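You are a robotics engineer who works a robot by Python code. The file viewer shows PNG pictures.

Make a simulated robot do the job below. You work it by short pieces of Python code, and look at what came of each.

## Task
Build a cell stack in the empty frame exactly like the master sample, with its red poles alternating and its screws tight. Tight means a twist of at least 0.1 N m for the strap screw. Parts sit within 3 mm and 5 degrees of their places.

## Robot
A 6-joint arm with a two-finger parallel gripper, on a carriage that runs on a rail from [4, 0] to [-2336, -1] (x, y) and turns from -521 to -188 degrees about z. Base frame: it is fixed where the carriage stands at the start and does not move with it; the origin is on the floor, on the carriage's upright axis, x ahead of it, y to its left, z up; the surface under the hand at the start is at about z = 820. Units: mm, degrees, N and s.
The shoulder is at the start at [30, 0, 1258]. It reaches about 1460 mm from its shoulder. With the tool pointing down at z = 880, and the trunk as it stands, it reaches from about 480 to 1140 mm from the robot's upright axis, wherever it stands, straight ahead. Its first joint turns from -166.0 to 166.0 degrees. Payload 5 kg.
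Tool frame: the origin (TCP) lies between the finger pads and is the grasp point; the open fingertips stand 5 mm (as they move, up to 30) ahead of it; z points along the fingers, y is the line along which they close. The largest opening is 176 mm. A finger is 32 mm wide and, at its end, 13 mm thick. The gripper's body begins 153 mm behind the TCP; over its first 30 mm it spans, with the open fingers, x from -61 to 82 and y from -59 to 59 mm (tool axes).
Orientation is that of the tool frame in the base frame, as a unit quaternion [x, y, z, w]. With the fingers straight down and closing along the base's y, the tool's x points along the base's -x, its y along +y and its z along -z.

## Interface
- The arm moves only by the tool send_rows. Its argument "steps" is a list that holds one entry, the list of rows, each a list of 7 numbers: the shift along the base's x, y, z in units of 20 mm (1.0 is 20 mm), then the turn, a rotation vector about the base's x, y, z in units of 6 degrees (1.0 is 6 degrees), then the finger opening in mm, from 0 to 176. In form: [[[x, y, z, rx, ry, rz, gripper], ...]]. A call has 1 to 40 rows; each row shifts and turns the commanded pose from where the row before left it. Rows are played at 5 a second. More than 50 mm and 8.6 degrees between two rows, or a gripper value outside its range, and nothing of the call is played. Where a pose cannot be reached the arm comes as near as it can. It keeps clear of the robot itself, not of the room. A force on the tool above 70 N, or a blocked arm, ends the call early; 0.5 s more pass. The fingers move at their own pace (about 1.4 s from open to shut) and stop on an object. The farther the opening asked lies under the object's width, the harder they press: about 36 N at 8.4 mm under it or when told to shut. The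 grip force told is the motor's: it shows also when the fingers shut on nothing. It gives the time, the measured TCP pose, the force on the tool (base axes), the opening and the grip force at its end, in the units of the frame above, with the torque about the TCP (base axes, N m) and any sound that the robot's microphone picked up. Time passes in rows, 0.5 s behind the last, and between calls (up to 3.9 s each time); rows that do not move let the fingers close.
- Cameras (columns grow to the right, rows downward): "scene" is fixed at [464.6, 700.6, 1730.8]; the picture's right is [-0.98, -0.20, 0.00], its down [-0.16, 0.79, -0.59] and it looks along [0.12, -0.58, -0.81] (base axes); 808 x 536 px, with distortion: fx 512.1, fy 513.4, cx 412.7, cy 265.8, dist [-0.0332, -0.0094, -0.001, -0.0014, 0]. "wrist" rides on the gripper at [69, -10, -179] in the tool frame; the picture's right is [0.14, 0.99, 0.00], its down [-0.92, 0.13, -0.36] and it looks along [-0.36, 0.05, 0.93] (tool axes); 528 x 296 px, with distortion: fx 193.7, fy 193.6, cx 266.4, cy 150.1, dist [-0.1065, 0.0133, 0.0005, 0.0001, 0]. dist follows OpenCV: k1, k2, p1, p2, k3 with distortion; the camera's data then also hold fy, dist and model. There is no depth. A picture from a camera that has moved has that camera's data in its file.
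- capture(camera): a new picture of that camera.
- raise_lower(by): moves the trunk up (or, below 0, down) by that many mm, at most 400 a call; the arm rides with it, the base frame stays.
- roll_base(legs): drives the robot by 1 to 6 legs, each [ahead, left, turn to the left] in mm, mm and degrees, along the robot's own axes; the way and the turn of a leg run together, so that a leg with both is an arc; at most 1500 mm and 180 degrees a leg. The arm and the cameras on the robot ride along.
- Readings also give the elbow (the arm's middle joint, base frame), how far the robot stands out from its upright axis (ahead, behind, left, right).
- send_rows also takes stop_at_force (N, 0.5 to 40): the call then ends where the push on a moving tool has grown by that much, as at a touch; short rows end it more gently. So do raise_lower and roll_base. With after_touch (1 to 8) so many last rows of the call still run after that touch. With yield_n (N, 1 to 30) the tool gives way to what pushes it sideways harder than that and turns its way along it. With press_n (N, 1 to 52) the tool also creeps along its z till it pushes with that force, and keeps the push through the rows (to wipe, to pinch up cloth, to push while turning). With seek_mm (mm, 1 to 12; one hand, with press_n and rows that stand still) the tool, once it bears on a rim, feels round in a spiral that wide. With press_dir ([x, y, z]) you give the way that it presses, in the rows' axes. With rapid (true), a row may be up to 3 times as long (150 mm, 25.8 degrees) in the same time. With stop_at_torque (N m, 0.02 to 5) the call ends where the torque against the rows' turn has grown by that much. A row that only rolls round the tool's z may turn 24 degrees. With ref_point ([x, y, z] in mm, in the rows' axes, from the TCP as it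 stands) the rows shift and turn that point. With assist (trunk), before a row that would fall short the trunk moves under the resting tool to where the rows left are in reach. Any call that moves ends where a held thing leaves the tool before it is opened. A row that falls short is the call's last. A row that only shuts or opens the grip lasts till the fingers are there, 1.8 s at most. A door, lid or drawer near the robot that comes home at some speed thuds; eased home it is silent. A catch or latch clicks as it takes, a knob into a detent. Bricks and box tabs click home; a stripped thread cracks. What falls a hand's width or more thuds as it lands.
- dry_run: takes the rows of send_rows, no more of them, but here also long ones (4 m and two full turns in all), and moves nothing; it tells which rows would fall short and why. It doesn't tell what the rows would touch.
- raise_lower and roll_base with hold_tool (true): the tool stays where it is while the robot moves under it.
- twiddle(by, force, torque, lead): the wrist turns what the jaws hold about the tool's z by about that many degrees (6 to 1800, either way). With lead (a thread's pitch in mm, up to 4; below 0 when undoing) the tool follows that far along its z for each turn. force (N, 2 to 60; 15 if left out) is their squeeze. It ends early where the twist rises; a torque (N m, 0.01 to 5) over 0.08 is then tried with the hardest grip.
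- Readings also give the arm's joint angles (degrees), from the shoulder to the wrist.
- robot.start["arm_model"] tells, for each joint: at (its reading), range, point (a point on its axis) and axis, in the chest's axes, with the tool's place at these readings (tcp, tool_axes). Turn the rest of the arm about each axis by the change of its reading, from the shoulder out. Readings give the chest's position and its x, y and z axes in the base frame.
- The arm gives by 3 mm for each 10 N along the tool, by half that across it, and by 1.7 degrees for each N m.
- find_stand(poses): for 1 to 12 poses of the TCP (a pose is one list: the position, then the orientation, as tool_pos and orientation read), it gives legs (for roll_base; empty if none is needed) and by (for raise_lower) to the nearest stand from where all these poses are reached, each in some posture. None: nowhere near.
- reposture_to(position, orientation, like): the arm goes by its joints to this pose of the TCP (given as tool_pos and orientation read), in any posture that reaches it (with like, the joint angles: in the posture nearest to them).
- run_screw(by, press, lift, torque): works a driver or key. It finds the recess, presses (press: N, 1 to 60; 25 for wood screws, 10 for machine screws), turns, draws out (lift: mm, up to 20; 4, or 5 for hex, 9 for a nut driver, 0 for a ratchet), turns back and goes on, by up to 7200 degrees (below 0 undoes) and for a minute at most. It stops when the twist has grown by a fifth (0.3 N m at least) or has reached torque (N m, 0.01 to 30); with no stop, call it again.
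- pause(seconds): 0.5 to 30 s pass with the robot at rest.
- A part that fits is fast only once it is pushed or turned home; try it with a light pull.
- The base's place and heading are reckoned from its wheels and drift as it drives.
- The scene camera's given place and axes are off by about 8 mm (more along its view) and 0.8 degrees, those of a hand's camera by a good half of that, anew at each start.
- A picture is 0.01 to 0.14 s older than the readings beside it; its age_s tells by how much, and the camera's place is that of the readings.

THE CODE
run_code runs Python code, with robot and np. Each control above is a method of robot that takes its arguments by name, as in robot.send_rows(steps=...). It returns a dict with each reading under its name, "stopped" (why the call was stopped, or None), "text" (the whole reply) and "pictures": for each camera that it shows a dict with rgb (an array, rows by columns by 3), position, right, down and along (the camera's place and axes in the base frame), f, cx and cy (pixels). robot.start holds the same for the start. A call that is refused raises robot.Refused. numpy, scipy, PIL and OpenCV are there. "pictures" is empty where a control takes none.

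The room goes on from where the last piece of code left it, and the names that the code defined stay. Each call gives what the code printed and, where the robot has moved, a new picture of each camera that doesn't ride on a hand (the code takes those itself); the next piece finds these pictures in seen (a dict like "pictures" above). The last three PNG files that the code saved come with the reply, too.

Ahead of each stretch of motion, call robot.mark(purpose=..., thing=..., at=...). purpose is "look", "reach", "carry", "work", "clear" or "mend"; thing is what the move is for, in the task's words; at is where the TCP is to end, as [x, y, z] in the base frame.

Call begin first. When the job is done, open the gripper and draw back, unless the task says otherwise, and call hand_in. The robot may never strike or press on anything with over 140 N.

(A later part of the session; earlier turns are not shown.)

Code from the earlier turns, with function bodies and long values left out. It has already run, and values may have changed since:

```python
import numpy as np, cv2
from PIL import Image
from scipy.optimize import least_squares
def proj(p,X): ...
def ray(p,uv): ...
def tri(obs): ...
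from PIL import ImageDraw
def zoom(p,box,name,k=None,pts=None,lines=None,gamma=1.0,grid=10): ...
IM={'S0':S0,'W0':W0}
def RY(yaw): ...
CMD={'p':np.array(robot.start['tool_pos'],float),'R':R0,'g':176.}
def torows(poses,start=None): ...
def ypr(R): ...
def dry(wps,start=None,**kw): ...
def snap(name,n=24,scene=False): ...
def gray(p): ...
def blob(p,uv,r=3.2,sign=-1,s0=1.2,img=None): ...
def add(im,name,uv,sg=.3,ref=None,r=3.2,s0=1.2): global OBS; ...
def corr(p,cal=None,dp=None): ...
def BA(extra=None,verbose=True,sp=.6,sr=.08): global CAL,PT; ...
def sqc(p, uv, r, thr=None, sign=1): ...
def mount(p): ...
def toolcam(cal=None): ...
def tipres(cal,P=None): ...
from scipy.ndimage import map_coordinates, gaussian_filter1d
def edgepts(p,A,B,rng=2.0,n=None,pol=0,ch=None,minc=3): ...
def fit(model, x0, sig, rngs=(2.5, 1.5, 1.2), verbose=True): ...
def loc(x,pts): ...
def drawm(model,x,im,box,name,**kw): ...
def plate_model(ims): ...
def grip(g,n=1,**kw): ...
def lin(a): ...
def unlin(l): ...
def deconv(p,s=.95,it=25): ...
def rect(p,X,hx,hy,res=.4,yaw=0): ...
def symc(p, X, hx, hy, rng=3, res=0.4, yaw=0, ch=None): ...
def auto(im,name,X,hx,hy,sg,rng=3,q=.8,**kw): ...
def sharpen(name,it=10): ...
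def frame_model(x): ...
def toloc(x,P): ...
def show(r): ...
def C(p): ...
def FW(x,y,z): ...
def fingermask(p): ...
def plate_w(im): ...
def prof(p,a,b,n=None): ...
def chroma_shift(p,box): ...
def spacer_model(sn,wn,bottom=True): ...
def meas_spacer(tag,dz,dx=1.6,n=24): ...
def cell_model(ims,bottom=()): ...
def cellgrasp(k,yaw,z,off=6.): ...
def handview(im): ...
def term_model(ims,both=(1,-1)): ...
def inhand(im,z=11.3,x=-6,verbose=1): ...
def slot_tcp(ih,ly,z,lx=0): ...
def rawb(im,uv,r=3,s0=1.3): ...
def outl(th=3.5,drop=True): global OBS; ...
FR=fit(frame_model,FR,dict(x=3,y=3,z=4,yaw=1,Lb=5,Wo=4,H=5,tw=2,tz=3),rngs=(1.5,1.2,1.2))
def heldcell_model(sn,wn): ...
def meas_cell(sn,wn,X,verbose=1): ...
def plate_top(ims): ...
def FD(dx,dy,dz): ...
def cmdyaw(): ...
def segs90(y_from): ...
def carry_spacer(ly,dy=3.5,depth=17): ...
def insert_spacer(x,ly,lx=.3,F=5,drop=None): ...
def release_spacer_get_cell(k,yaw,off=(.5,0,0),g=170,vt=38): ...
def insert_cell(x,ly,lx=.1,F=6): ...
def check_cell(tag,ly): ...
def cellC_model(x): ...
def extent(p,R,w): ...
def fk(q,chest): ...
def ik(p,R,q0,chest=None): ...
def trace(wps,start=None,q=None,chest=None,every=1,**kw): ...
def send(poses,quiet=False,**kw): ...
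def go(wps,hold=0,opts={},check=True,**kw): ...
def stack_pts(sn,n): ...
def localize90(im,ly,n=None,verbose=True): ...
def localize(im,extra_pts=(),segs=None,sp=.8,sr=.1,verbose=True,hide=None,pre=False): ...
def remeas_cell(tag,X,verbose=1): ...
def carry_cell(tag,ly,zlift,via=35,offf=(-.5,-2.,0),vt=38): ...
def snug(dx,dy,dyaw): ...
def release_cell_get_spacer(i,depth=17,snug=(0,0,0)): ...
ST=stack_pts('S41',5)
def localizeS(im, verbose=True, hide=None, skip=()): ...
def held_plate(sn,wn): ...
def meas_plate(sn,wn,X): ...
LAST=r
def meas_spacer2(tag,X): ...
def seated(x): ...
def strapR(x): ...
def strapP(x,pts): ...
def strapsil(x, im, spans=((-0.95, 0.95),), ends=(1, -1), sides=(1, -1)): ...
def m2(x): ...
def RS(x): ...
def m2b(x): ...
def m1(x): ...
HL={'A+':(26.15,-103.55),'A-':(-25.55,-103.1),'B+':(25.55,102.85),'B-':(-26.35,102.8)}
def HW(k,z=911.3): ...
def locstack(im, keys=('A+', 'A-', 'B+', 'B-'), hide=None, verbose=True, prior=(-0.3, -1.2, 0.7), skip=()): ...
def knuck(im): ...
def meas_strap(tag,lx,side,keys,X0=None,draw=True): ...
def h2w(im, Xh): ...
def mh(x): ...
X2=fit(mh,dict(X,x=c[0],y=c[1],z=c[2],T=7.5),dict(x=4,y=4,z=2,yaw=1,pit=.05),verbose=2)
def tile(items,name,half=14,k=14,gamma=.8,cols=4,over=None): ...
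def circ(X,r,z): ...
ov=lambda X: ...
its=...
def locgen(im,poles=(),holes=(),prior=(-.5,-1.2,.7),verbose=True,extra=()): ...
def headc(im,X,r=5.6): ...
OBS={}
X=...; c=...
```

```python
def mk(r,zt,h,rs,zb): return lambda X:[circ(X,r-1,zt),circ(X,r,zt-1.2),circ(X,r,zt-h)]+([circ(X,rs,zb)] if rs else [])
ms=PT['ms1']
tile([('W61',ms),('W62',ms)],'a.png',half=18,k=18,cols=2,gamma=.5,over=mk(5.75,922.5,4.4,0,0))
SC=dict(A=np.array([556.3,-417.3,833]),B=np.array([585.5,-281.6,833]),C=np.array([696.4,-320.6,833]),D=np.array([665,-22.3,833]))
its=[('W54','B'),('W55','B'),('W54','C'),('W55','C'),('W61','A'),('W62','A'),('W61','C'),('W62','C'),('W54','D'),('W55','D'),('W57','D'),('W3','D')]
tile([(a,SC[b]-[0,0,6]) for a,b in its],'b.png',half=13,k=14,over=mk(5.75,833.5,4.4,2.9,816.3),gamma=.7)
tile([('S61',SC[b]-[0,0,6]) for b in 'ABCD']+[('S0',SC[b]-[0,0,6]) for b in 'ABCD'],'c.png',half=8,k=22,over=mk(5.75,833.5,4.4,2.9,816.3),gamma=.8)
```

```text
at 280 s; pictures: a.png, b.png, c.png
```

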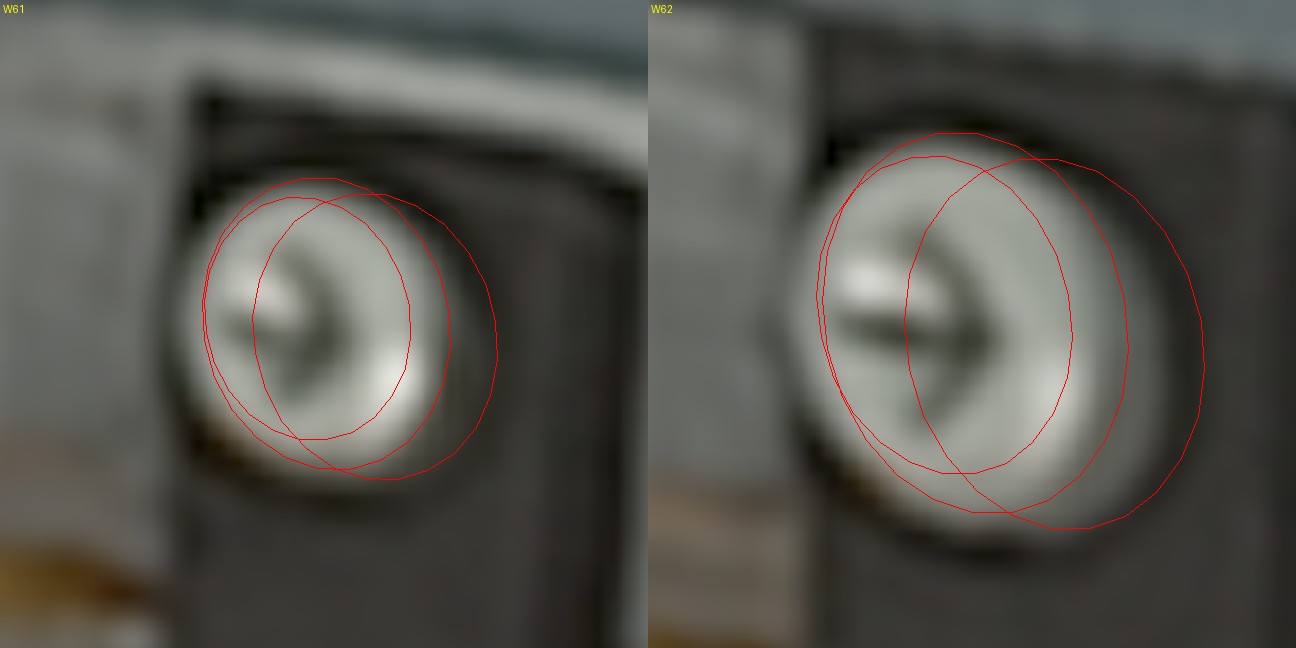

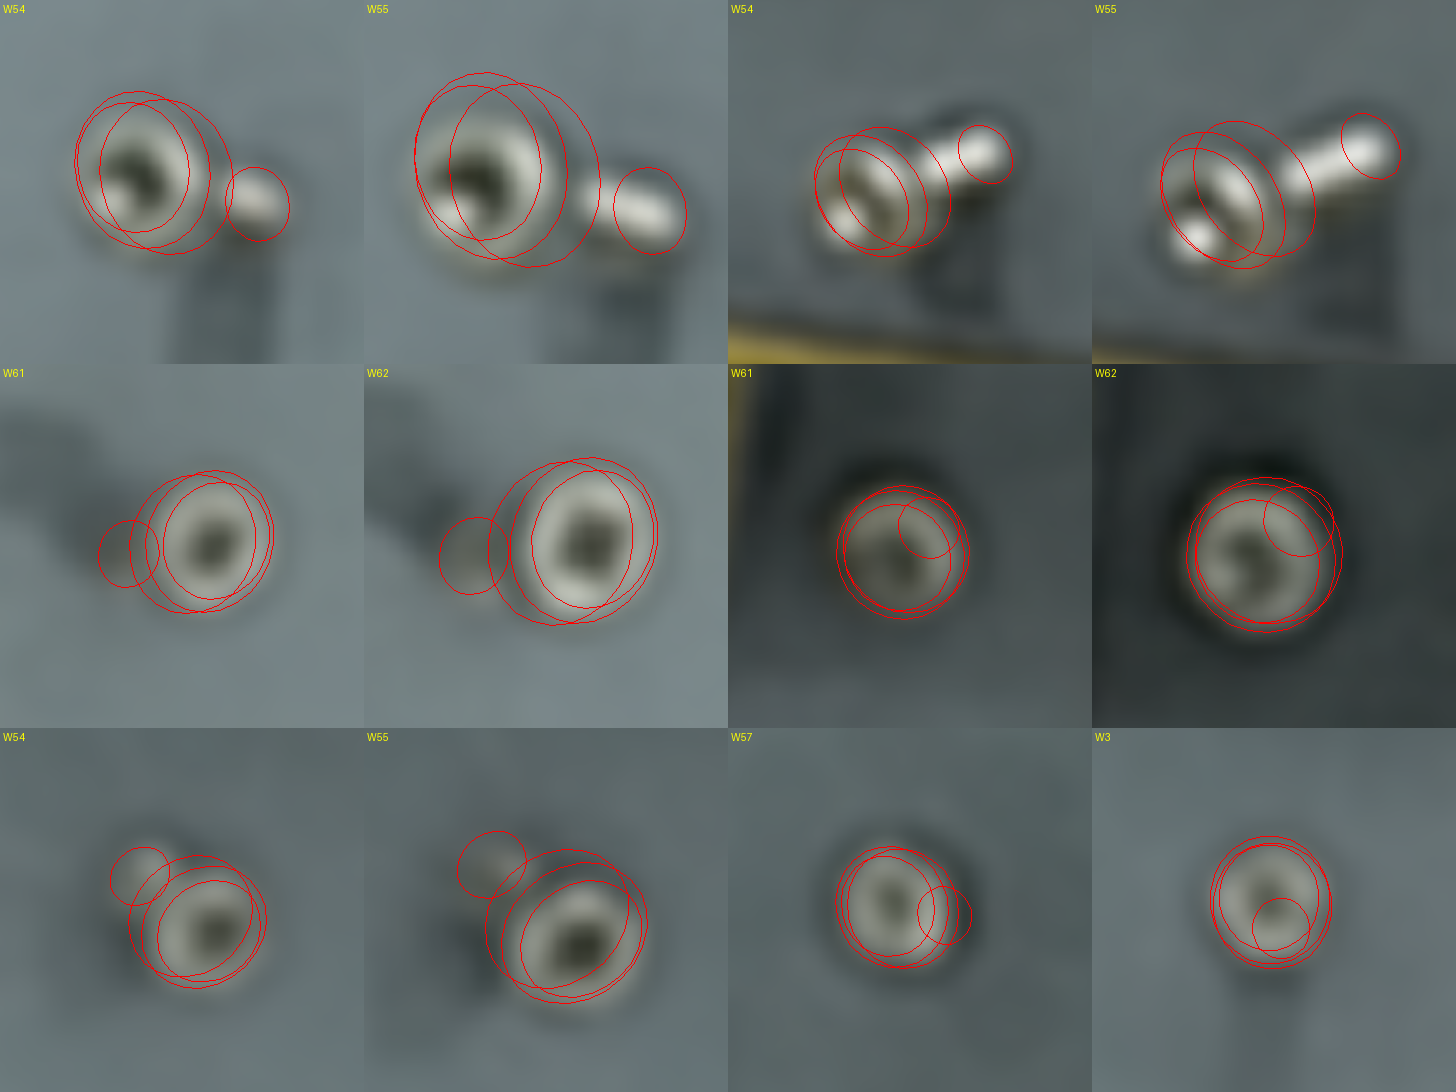

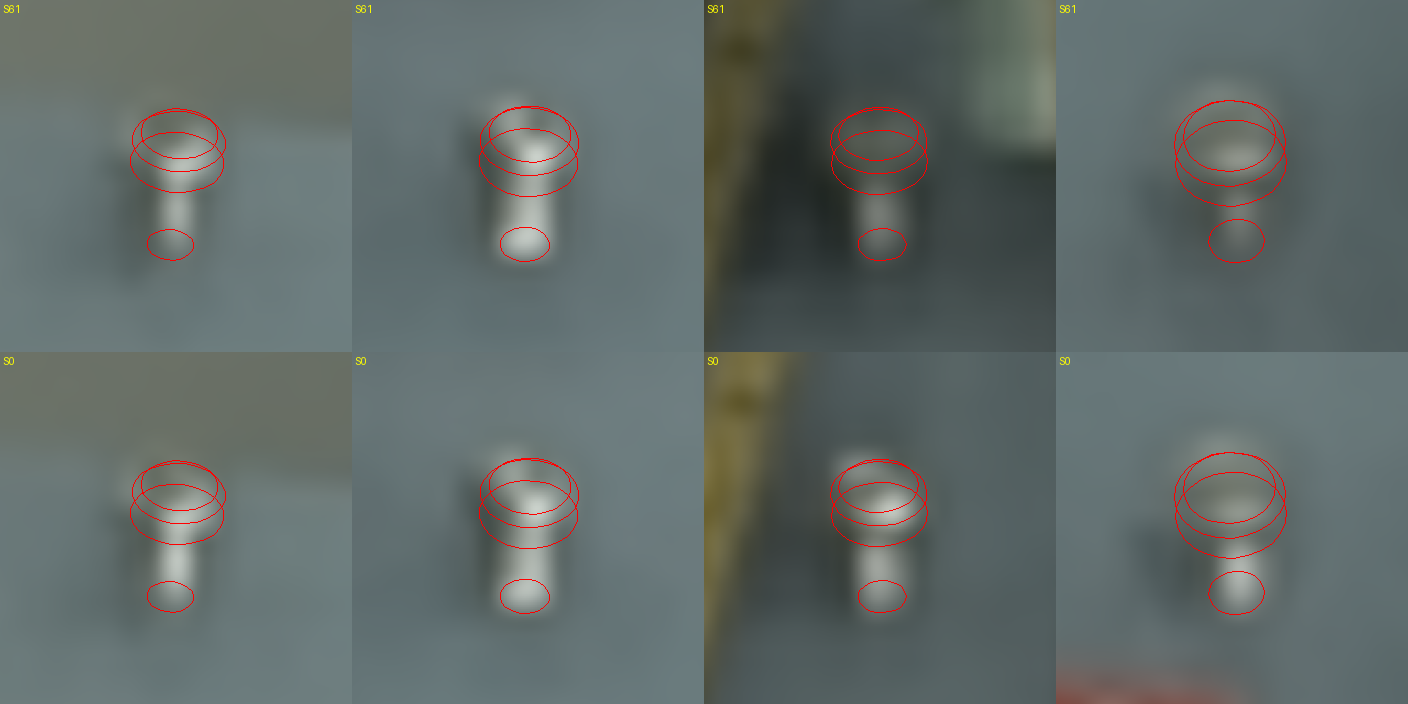

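```python
OFF=np.array([2.5,-1.7,1.0])
ZG=858.0
g=np.array([SC['D'][0]+8,SC['D'][1],ZG])
robot.mark(purpose="reach",thing="strap screw",at=g.tolist())
pA=CMD['p'].copy(); t=g-OFF
r=go([(pA+FD(-2.5,0,0.5),None,100,1,4),(pA+FD(-2.5,0,38),None,100,15,20),((600,20,990),45,26,40),((t[0],t[1],960),0.3,26,40),(t+[0,0,22],0.3,26,0),(t,0.3,26,0,11)],hold=2,ramp=1.5)
p=snap('W69',16); sharpen('W69'); handview('W69')
ovh=lambda X:[circ(X,4.75,X[2]),circ(X,5.75,X[2]-1.2),circ(X,5.75,X[2]-4.4),circ(X,2.9,X[2]-18.4)]
tile([('H',np.array([-8,0,-23.3]))],'a.png',half=30,k=16,cols=1,over=ovh,gamma=.7)
zoom(p,(0,0,528,296),'b.png',k=3,grid=50,gamma=.7)
```

```text
t 284.0 pos [675.0, -18.7, 859.4] yaw,lean [0.23, 0.34, -0.23] F ('mean', [0.24, -0.18, -0.06]) T [0.0, -0.01, -0.03] w 26.2 gf 0.1 | pos-cmd [4.5, 1.9, 2.4]
b.png k 3 origin 0 0
at 284 s; pictures: scene, a.png, b.png
```

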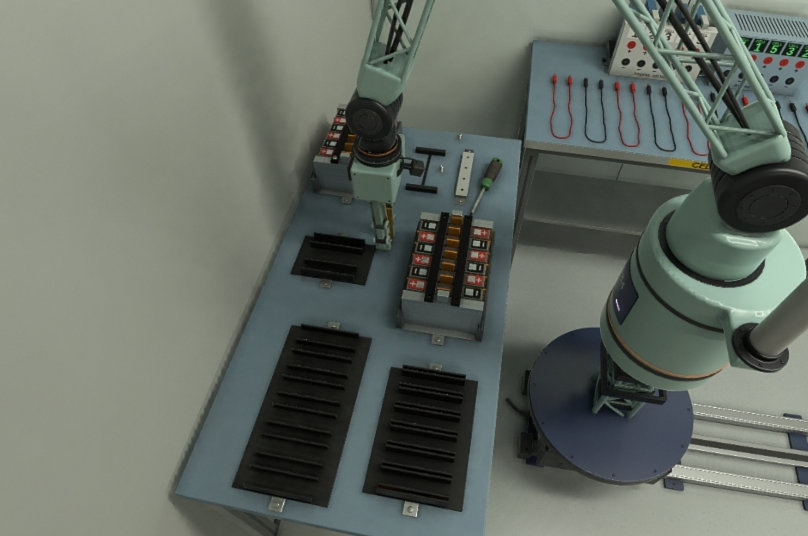

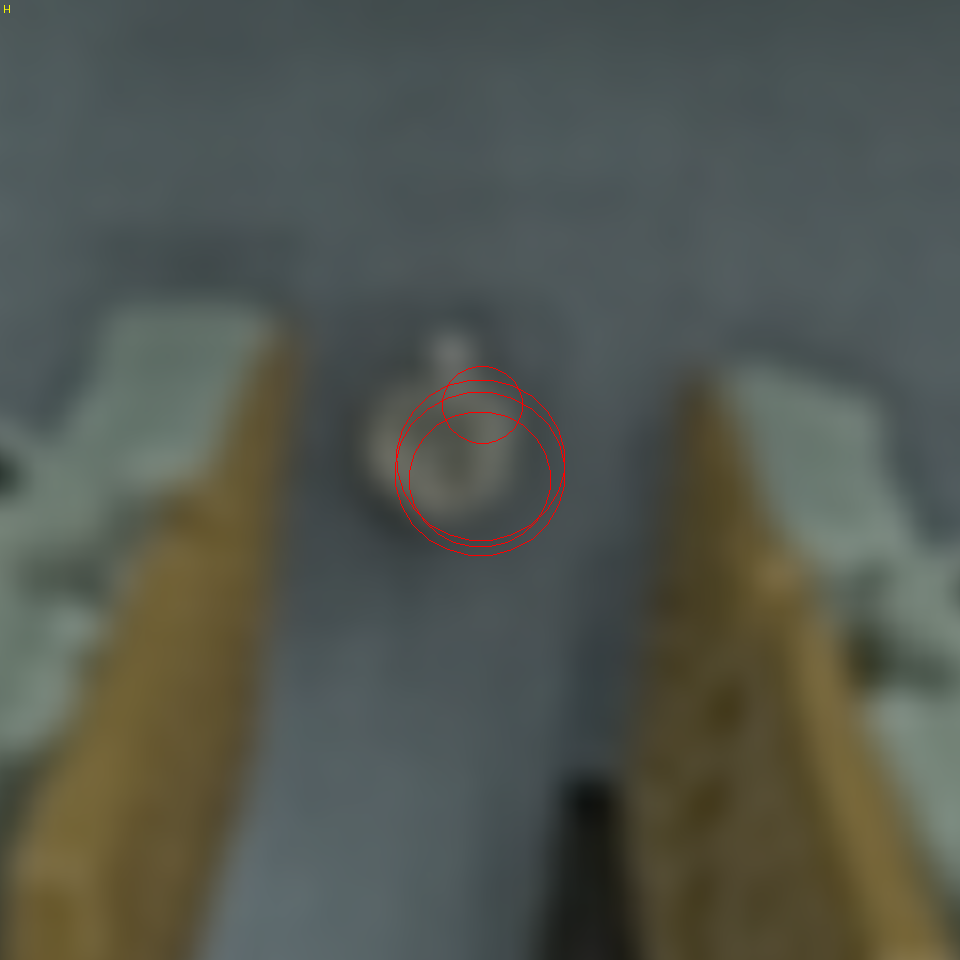

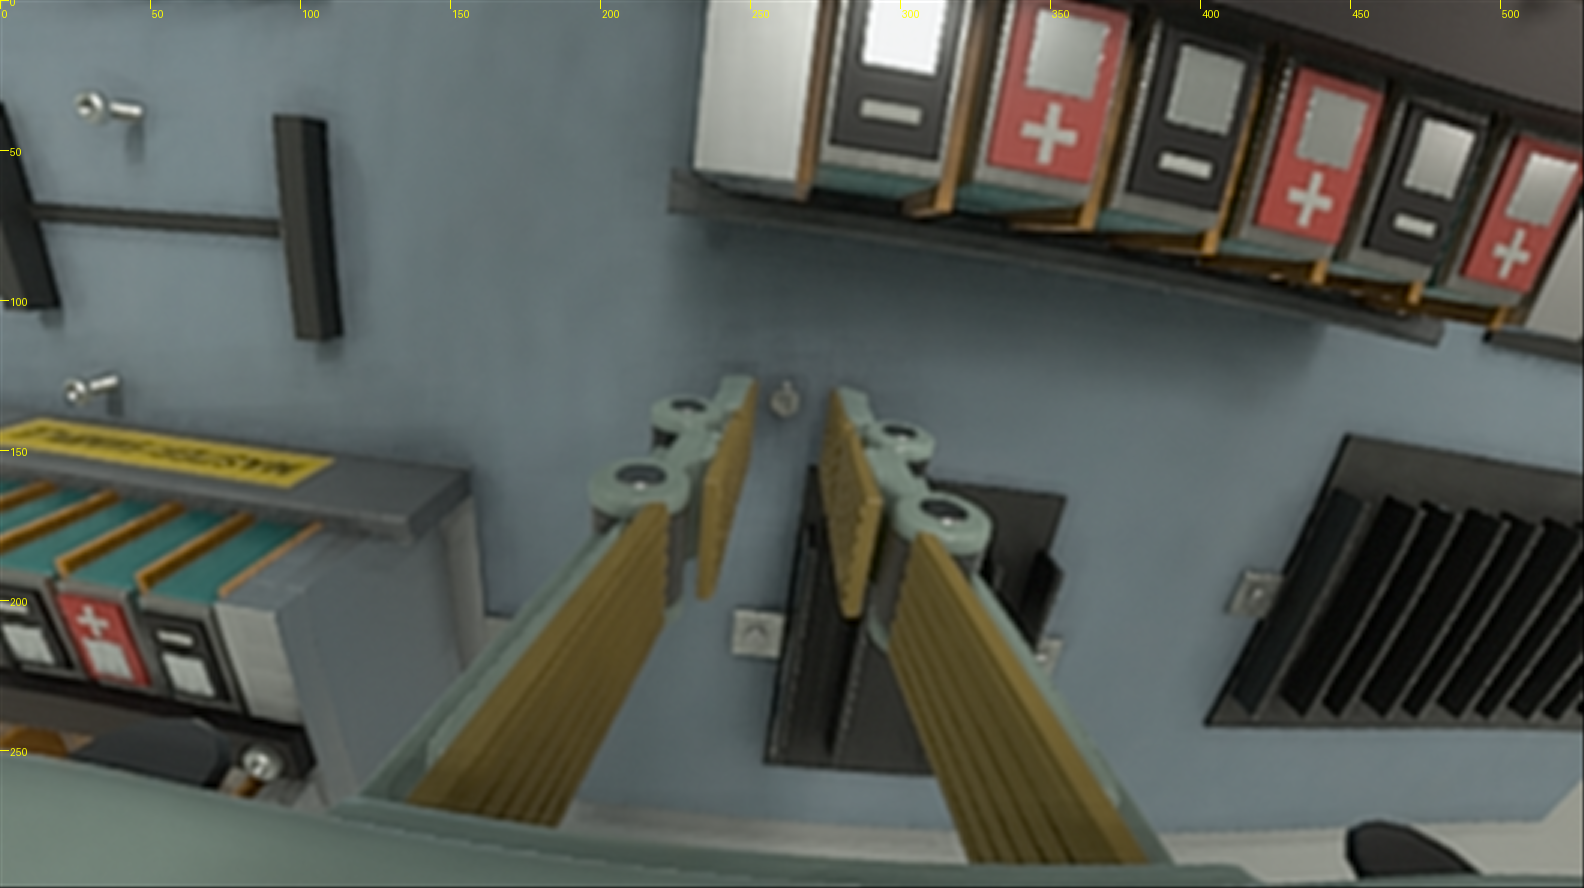

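```python
def discfit(im,X,r=5.4,arc=(-130,130),rng=2.2,up=(1,0),verbose=True):
    # circle on the level plane through X; arc is measured from the direction 'up' (away from the camera)
    p=IM[im]; pc=corr(p); X=np.array(X,float); g=gray(p); a0=np.arctan2(up[1],up[0])
    for it in range(4):
        P=[];W=[]
        for a in np.radians(np.linspace(*arc,40))+a0:
            d=np.array([np.cos(a),np.sin(a),0]); rs=np.arange(r-rng-1,r+rng+1,.1); uv=proj(pc,X+rs[:,None]*d)
            pr=map_coordinates(g,[uv[:,1],uv[:,0]],order=3); gr=-gaussian_filter1d(pr,4,order=1,mode='nearest'); i=10+np.argmax(gr[10:-10])
            if 10<i<len(rs)-11 and gr[i]>0.15: P.append(X[:2]+rs[i]*d[:2]); W.append(gr[i])
        P=np.array(P); s=least_squares(lambda x:np.r_[(np.hypot(*(P-x[:2]).T)-x[2])/.25,(x[2]-r)/.1*2],[*X[:2],r],loss='soft_l1'); X[:2]=s.x[:2]; rng=max(1.2,rng*.7)
    if verbose: print(im,'disc',np.round(X,2),'r',round(s.x[2],2),'n',len(P),'rms',np.round(np.std(np.hypot(*(P-X[:2]).T)),2))
    return X
locgen('W69',[ST[1][1],ST[2][1],ST[3][1],ST[4][1],'p5','p6'])
print('hand',np.round(h2w('W69',[0,0,0]),1), LAST['tool_pos'])
tz=h2w('W69',[0,0,0])[0][2]
handview('W69'); Y=discfit('H',[-10,-2.6,833.5-tz])
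mk2=lambda X:[circ(X,4.5,834.5),circ(X,5.4,833.3),circ(X,5.4,830.3),circ(X,2.7,816.3)]
tile([('W69',SC['B']-[0,0,7]),('W69',SC['C']-[0,0,7])],'a.png',half=18,k=18,cols=2,over=mk2,gamma=.7)
tile([('H',Y)],'b.png',half=16,k=24,cols=1,over=lambda X:[circ(X,5.4,X[2]),circ(X,2.7,X[2]-17.2)],gamma=.6)
```

```text
W69 dp [-0.09, -1.65, 0.52, 0.03, 0.04, -0.2] [('*', [0.1, -0.2]), ('*', [-0.1, 0.1]), ('p5', [0.1, 0.0]), ('p6', [-0.1, 0.0])]
hand [[674.8 -19.4 858.3]] [675.0, -18.7, 859.4]
H disc [ -9.7  -2.8 -24.8] r 4.93 n 40 rms 0.16
at 284 s; pictures: a.png, b.png
```

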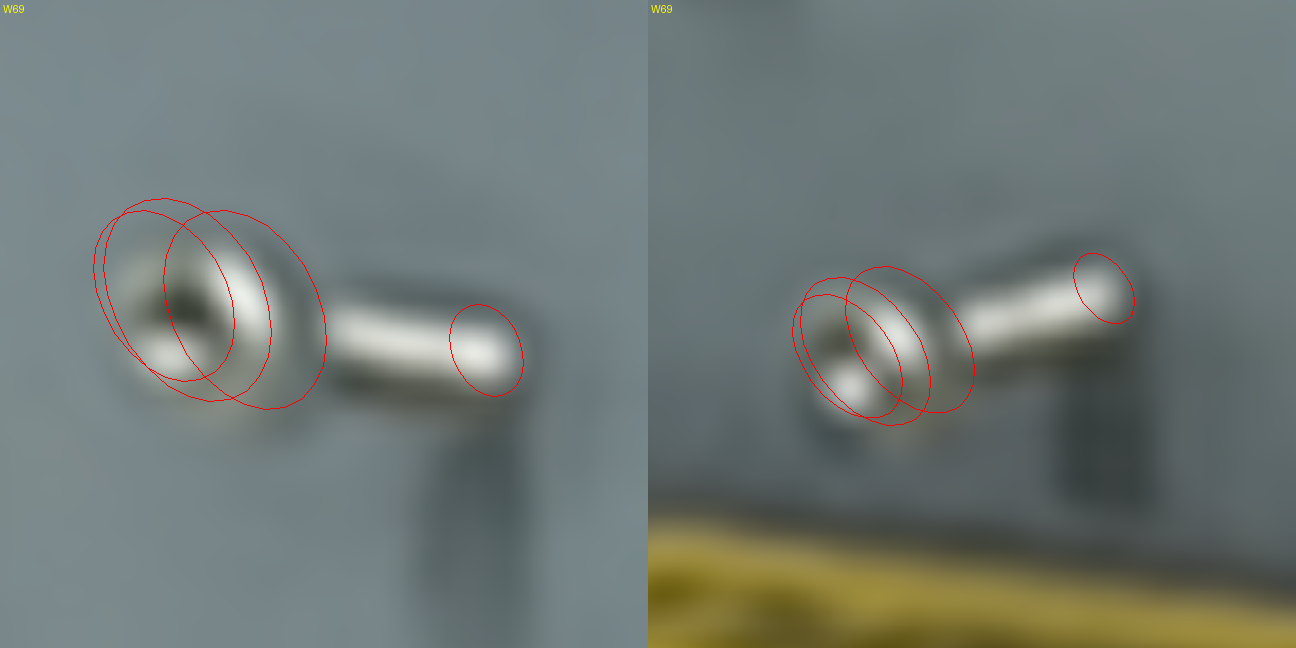

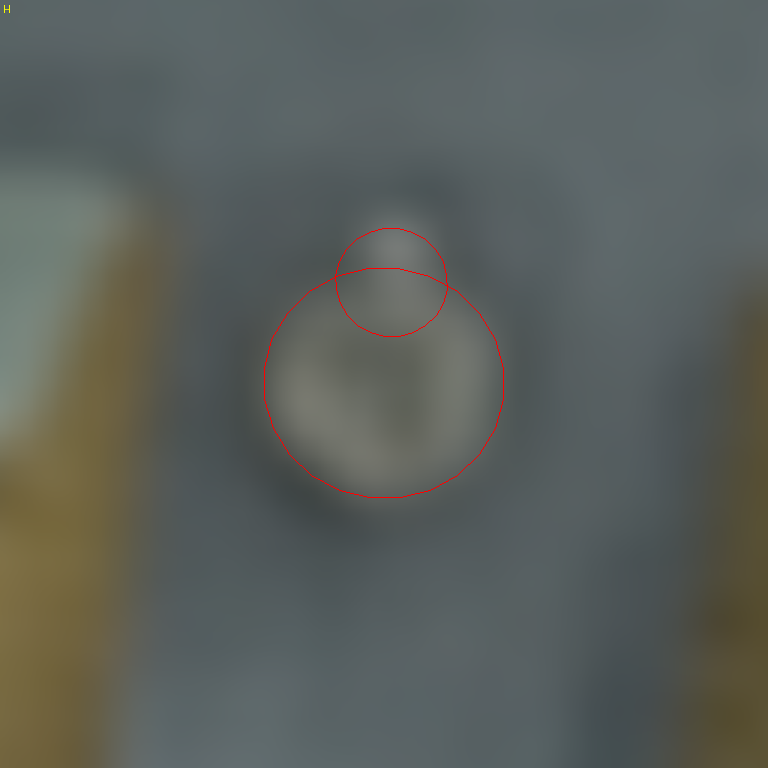

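```python
r=go([(CMD['p']+[-1.0,-2.7,0],None,19)],v=2,ramp=1,hold=2)
p=snap('W70',12); sharpen('W70'); handview('W70')
Y=discfit('H',[-8.7,0,-24.8],r=5.0,arc=(-120,120))
if abs(Y[1])<0.55:
    r=grip(0,2)
    p=snap('W71',16); sharpen('W71'); handview('W71')
tile([('H',Y)],'b.png',half=16,k=24,cols=1,over=lambda X:[circ(X,5.4,X[2]),circ(X,2.7,X[2]-17.2)],gamma=.6)
```

```text
t 285.4 pos [673.4, -23.3, 858.8] yaw,lean [0.23, 0.23, -0.23] F ('mean', [0.29, -0.38, -0.14]) T [-0.01, 0.03, 0.02] w 19.6 gf 0.1 | pos-cmd [3.9, 0.0, 1.8]
H disc [ -7.4   0.6 -24.8] r 4.97 n 40 rms 0.17
at 285 s; pictures: scene, b.png
```

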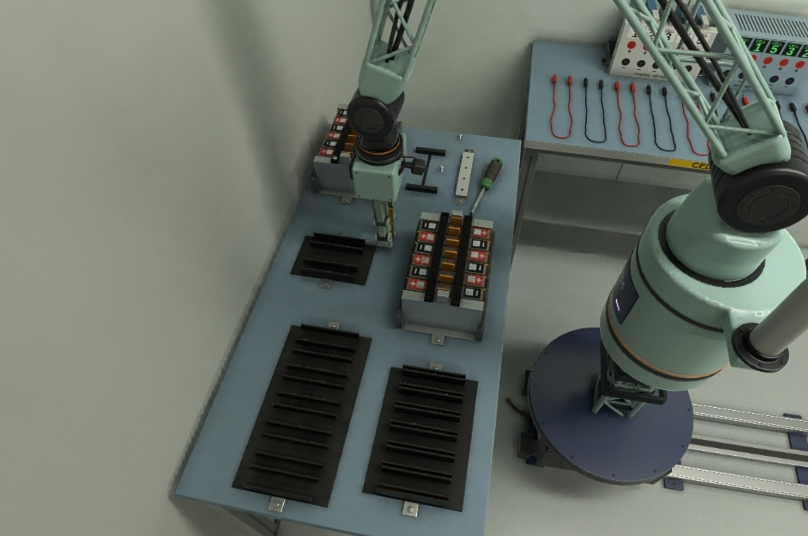

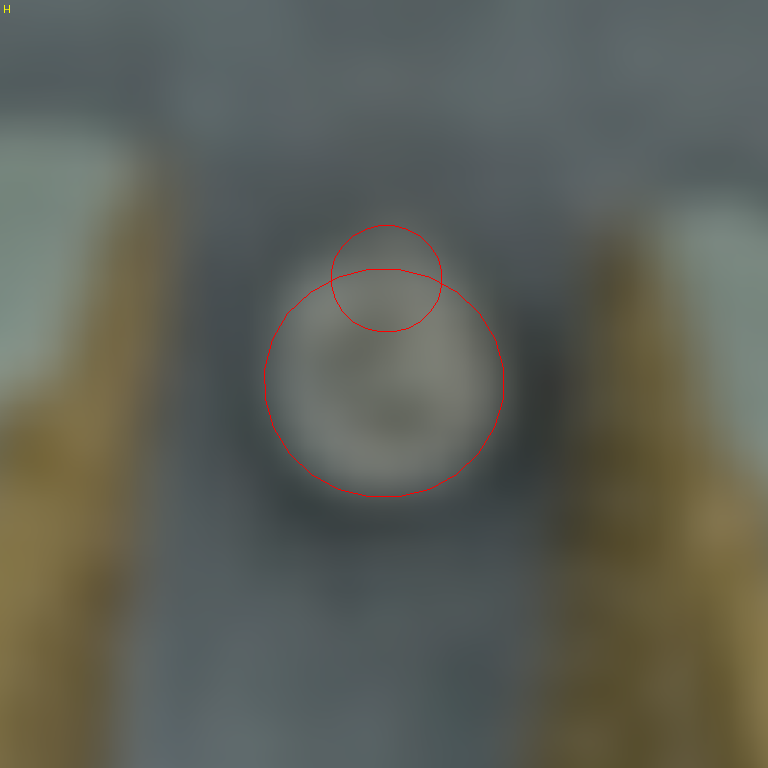

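```python
q=CMD['p']+[0,.5,0]
r=send([(q,CMD['R'],19),(q,CMD['R'],19),(q,CMD['R'],0),(q,CMD['R'],0)])
p=snap('W71',16); sharpen('W71'); handview('W71')
Y=discfit('H',[-7.4,0,-24.8],r=5.0,arc=(-60,60))
tile([('H',Y)],'b.png',half=16,k=24,cols=1,over=lambda X:[circ(X,5.4,X[2]),circ(X,2.7,X[2]-17.2)],gamma=.6)
```

```text
t 286.7 pos [673.5, -23.2, 858.8] yaw,lean [0.23, 0.23, -0.23] F ('mean', [0.01, 0.12, 0.12]) T [-0.02, 0.0, -0.02] w 10.8 gf 35.4 | pos-cmd [4.0, -0.4, 1.8]
H disc [ -7.6   0.1 -24.8] r 4.96 n 40 rms 0.14
at 287 s; pictures: scene, b.png
```

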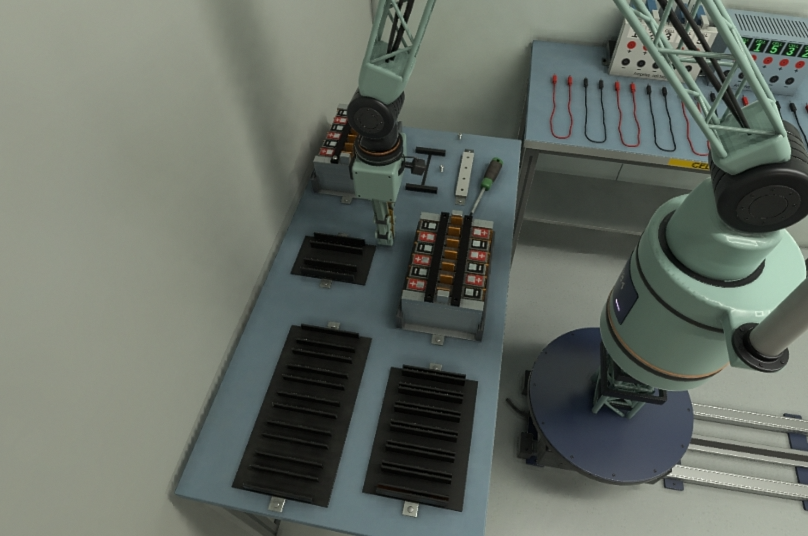

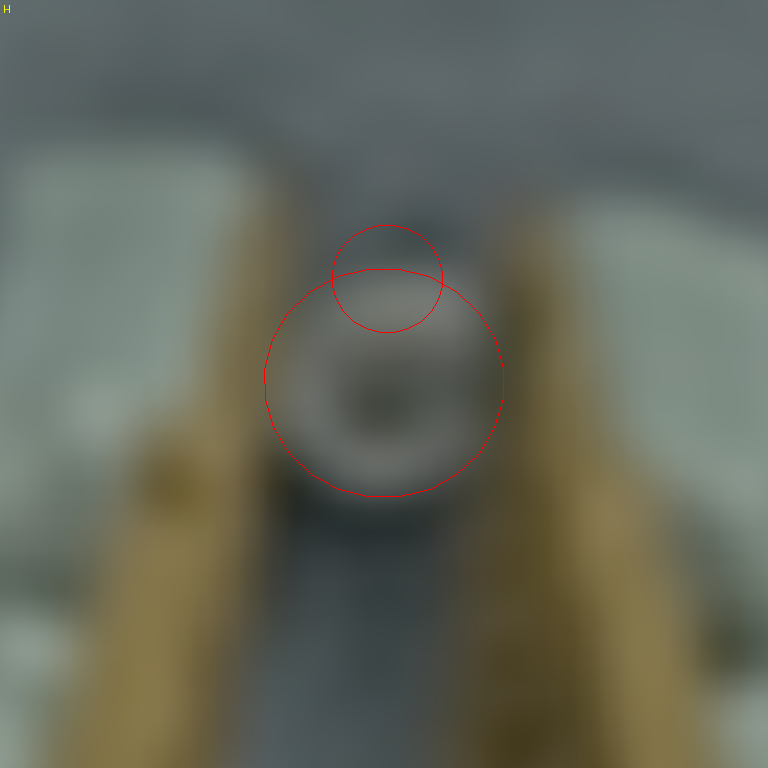

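```python
TIP=np.array([-7.5,.25,-41.7])
OFF=np.array([3.3,-1.2,1.2])
hw=HW('B+')
robot.mark(purpose="carry",thing="strap screw",at=[float(hw[0]+7.5),float(hw[1]),951.0])
t=np.array([hw[0],hw[1],923.5])-TIP-OFF
p0=CMD['p'].copy()
r=go([(p0+[0,0,20],None,0,10,25),(p0+[-8,25,135],None,0,50),((t[0],t[1],992),0.3,0,14),(t,0.3,0,0,14)],hold=2)
p=snap('W72',16); s=snap('S72',12,scene=True); sharpen('W72')
# add the sixth cell's poles as landmarks
S6=[]
for sx in(-1,1):
    Y,c=symc(IM['S61'],FW(sx*48,74.7,912.5),10.5,11,3,ch='min'); S6.append(Y); print(toloc(FR,Y),c)
zoom(p,(130,20,400,250),'a.png',k=5,grid=50,gamma=.7)
zoom(s,(400,250,480,320),'b.png',k=14,grid=20,gamma=.7)
```

```text
t 289.6 pos [549.6, 167.0, 967.3] yaw,lean [0.23, 0.11, -0.11] F ('mean', [0.36, 0.02, -0.22]) T [0.0, -0.02, 0.01] w 10.8 gf 35.4 | pos-cmd [2.0, -2.3, 3.3]
[[-48.3  75.9  91.3]] 0.8453679070828208
[[48.2 75.8 91.3]] 0.9334410608635646
a.png k 5 origin 130 20
b.png k 14 origin 400 250
at 290 s; pictures: scene, a.png, b.png
```

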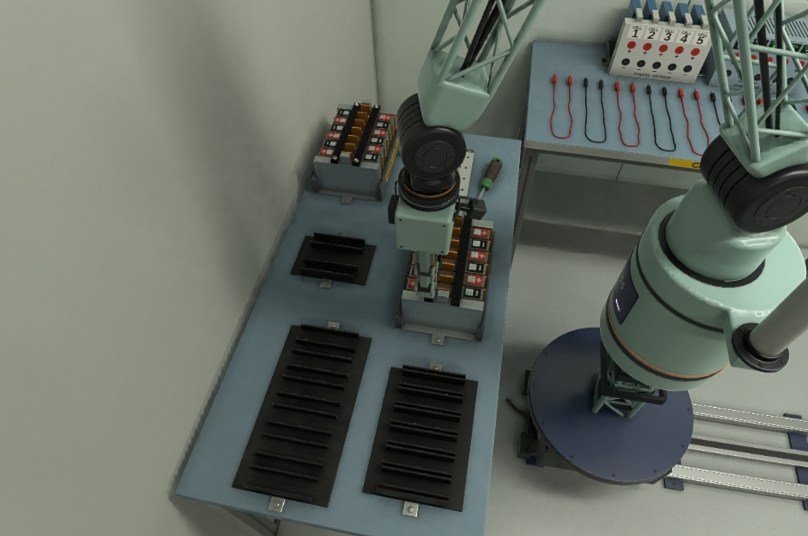

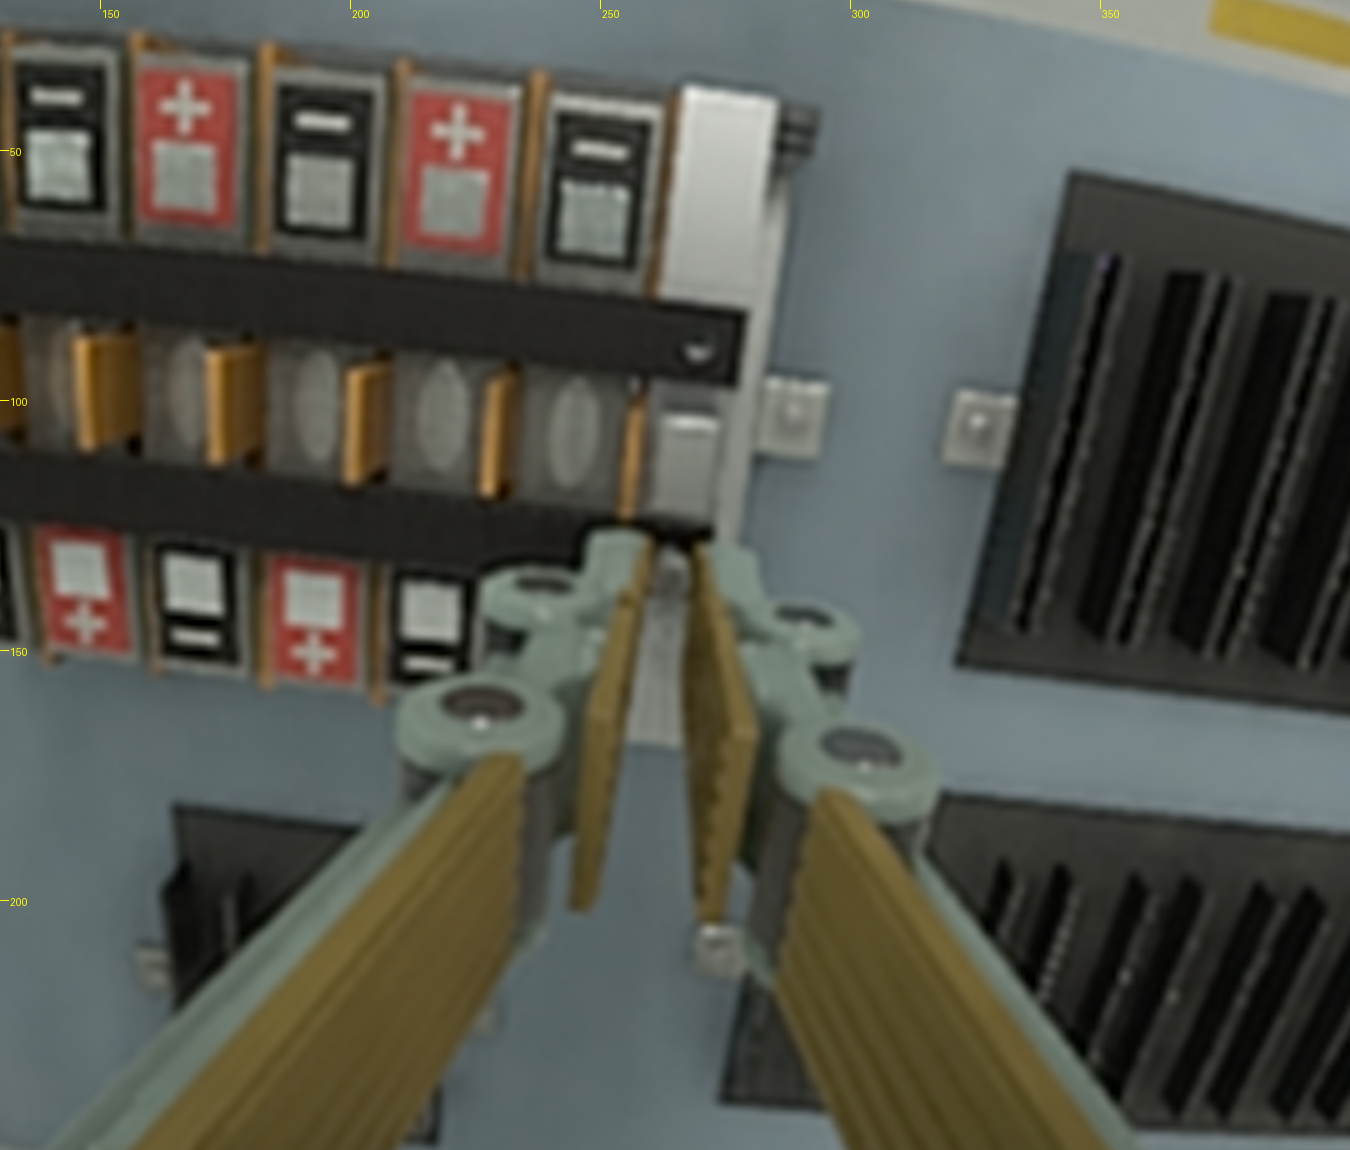

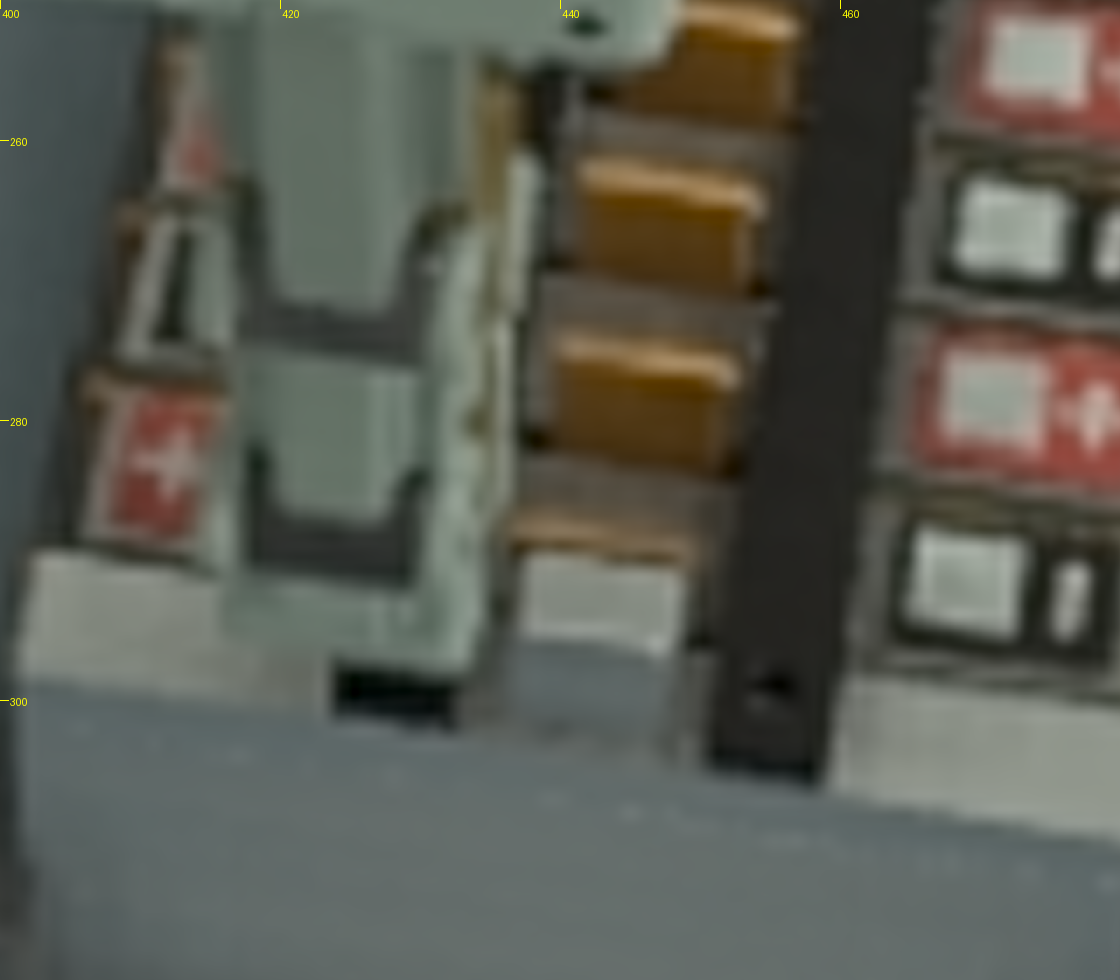

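```python
def locpoles(im,idx,verbose=True,extra=()): locgen(im,[ST[i][j] for i,j in idx],verbose=verbose,extra=extra)
locpoles('W72',[(1,0),(2,0),(3,0),(4,0),(2,1),(3,1)])
Y,c=symc(IM['W72'],FW(-48,75.5,912.5),10.5,11,3,ch='min'); print('cell6',toloc(FR,Y),c)
def plate_edges(im,P,side):
    def m(x):
        L,T=x['L'],x['T']; s=side
        return [(im,*loc(x,[(*a,0),(*b,0)]),dict(minc=2)) for a,b in [((s*(L-3),-T),(s*39,-T)),((s*(L-3),T),(s*39,T)),((s*L,-T+2),(s*L,T-2))]]
    return m
c=FW(-.4,102.85,911.3)
PB=dict(x=c[0],y=c[1],z=c[2],yaw=.35,L=76,T=10)
m=plate_edges('W72',PB,-1)
Z=fit(m,PB,dict(x=1,y=2,L=3,T=1),verbose=2); print(toloc(FR,[Z['x'],Z['y'],Z['z']]))
tip=toloc(FR,h2w('W72',TIP))[0]; print('tip local',np.round(tip,2),'z',tip[2]+821.18,'hole',HL['B+'])
handview('W72'); Y=discfit('H',[-7.4,0,-24.8],r=5.0,arc=(-60,60))
pc=corr(IM['W72'])
zoom(IM['W72'],(235,70,300,150),'a.png',k=14,gamma=.55,lines=[proj(pc,circ(HW('B+'),4.2,918.8)),proj(pc,circ(HW('B-'),3.1,911.3)),proj(pc,circ(FW(-24.89,102.7,0),4.2,918.8)),proj(pc,circ(h2w('W72',TIP)[0],2.9,tip[2]+821.18))])
```

```text
W72 dp [-1.97, -2.09, 2.62, 0.06, -0.03, 0.01] [('*', [0.1, -0.0]), ('*', [-0.2, 0.2]), ('*', [0.1, -0.0]), ('*', [-0.0, -0.0]), ('*', [0.0, -0.2]), ('*', [-0.0, -0.1])]
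cell6 [[-48.4  75.6  91.3]] 0.909442557583455
{'x': (517.28, 0.97), 'y': (167.14, 0.1), 'L': (77.24, 0.98), 'T': (10.03, 0.1)}
[('W72', 11, 0.0), ('W72', 11, -0.02), ('W72', 5, -0.01)]
[[ -0.5 101.8  90.1]]
tip local [ 23.6 102.1 101.5] z 922.7284568206172 hole (25.55, 102.85)
H disc [ -9.    0.1 -24.8] r 4.99 n 20 rms 0.12
a.png k 14 origin 235 70
at 290 s; pictures: a.png
```

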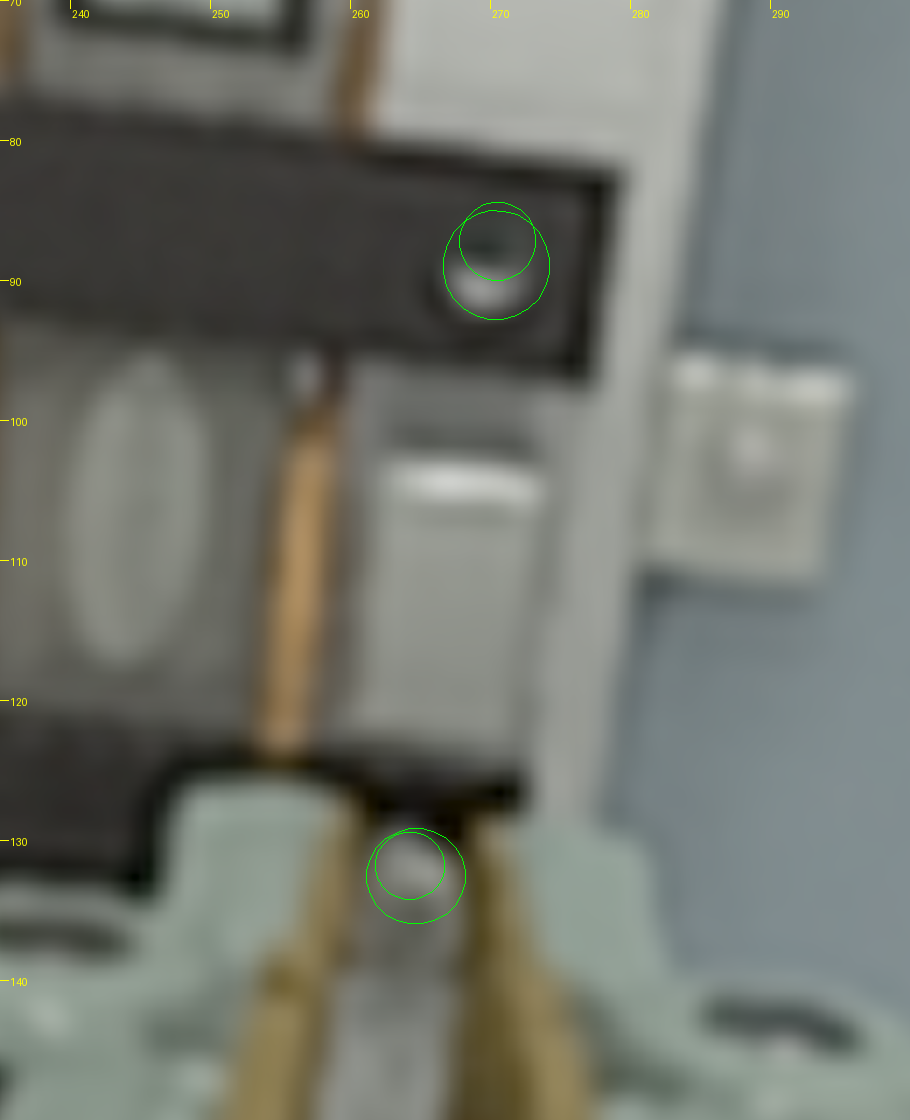

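```python
pA=CMD['p'].copy()
r=go([(pA+FD(1.9,-.3,-1.5),None,0,1),(pA+FD(1.9,-.3,-9),None,0)],v=1.8,ramp=1,opts=dict(stop_at_force=3.5),hold=2)
def meas_tip(tag,end,side,draw=True):
    im='W'+tag; p=snap(im,12); sharpen(im)
    if end=='B': idx=[(1,0),(2,0),(3,0),(4,0),(2,1),(3,1)]
    else: idx=[(0,0),(1,0),(2,0),(3,0),(2,1),(3,1)]
    if side<0: idx=[k for k in idx if not(k[1]==0 and k[0]==0)]
    locpoles(im,idx,verbose=draw)
    h=np.array(HL[end+'+'])/2+np.array(HL[end+'-'])/2; c=FW(*h,911.3)
    Z=fit(plate_edges(im,None,-1),dict(x=c[0],y=c[1],z=c[2],yaw=.35,L=77.35,T=10),dict(x=2,y=2,T=1),verbose=False)
    d=toloc(FR,[Z['x'],Z['y'],Z['z']])[0][:2]-h
    tip=toloc(FR,h2w(im,TIP))[0]; k=end+('+' if side>0 else '-')
    print('plate shift',np.round(d,2),'T',round(Z['T'],2),'tip z',round(tip[2]+821.18,1),'hole - tip',np.round(np.array(HL[k])+d-tip[:2],2))
    if draw:
        pc=corr(IM[im]); zoom(IM[im],(225,30,305,160),'a.png',k=9,gamma=.55,lines=[proj(pc,circ(FW(*(np.array(HL[q])+d),0),4.2,918.8)) for q in(end+'+',end+'-')]+[proj(pc,np.linspace(s[1],s[2],4)) for s in plate_edges(im,None,-1)(Z)])
    return np.array(HL[k])+d-tip[:2],tip[2]+821.18
e,tz=meas_tip('73','B',1)
```

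```text
t 291.6 pos [551.7, 167.7, 956.7] yaw,lean [0.23, 0.11, -0.11] F ('mean', [-0.04, 0.11, 0.01]) T [-0.02, 0.03, 0.0] w 10.8 gf 35.7 | pos-cmd [2.2, -1.3, 1.7]
W73 dp [-0.69, -1.11, 1.88, -0.03, 0.03, -0.02] [('*', [0.1, 0.0]), ('*', [-0.2, 0.1]), ('*', [-0.0, 0.1]), ('*', [0.2, -0.1]), ('*', [0.0, -0.1]), ('*', [-0.1, -0.1])]
plate shift [-0.1 -1.1] T 10.02 tip z 913.9 hole - tip [-0.3  0. ]
a.png k 9 origin 225 30
at 292 s; pictures: scene, a.png
```

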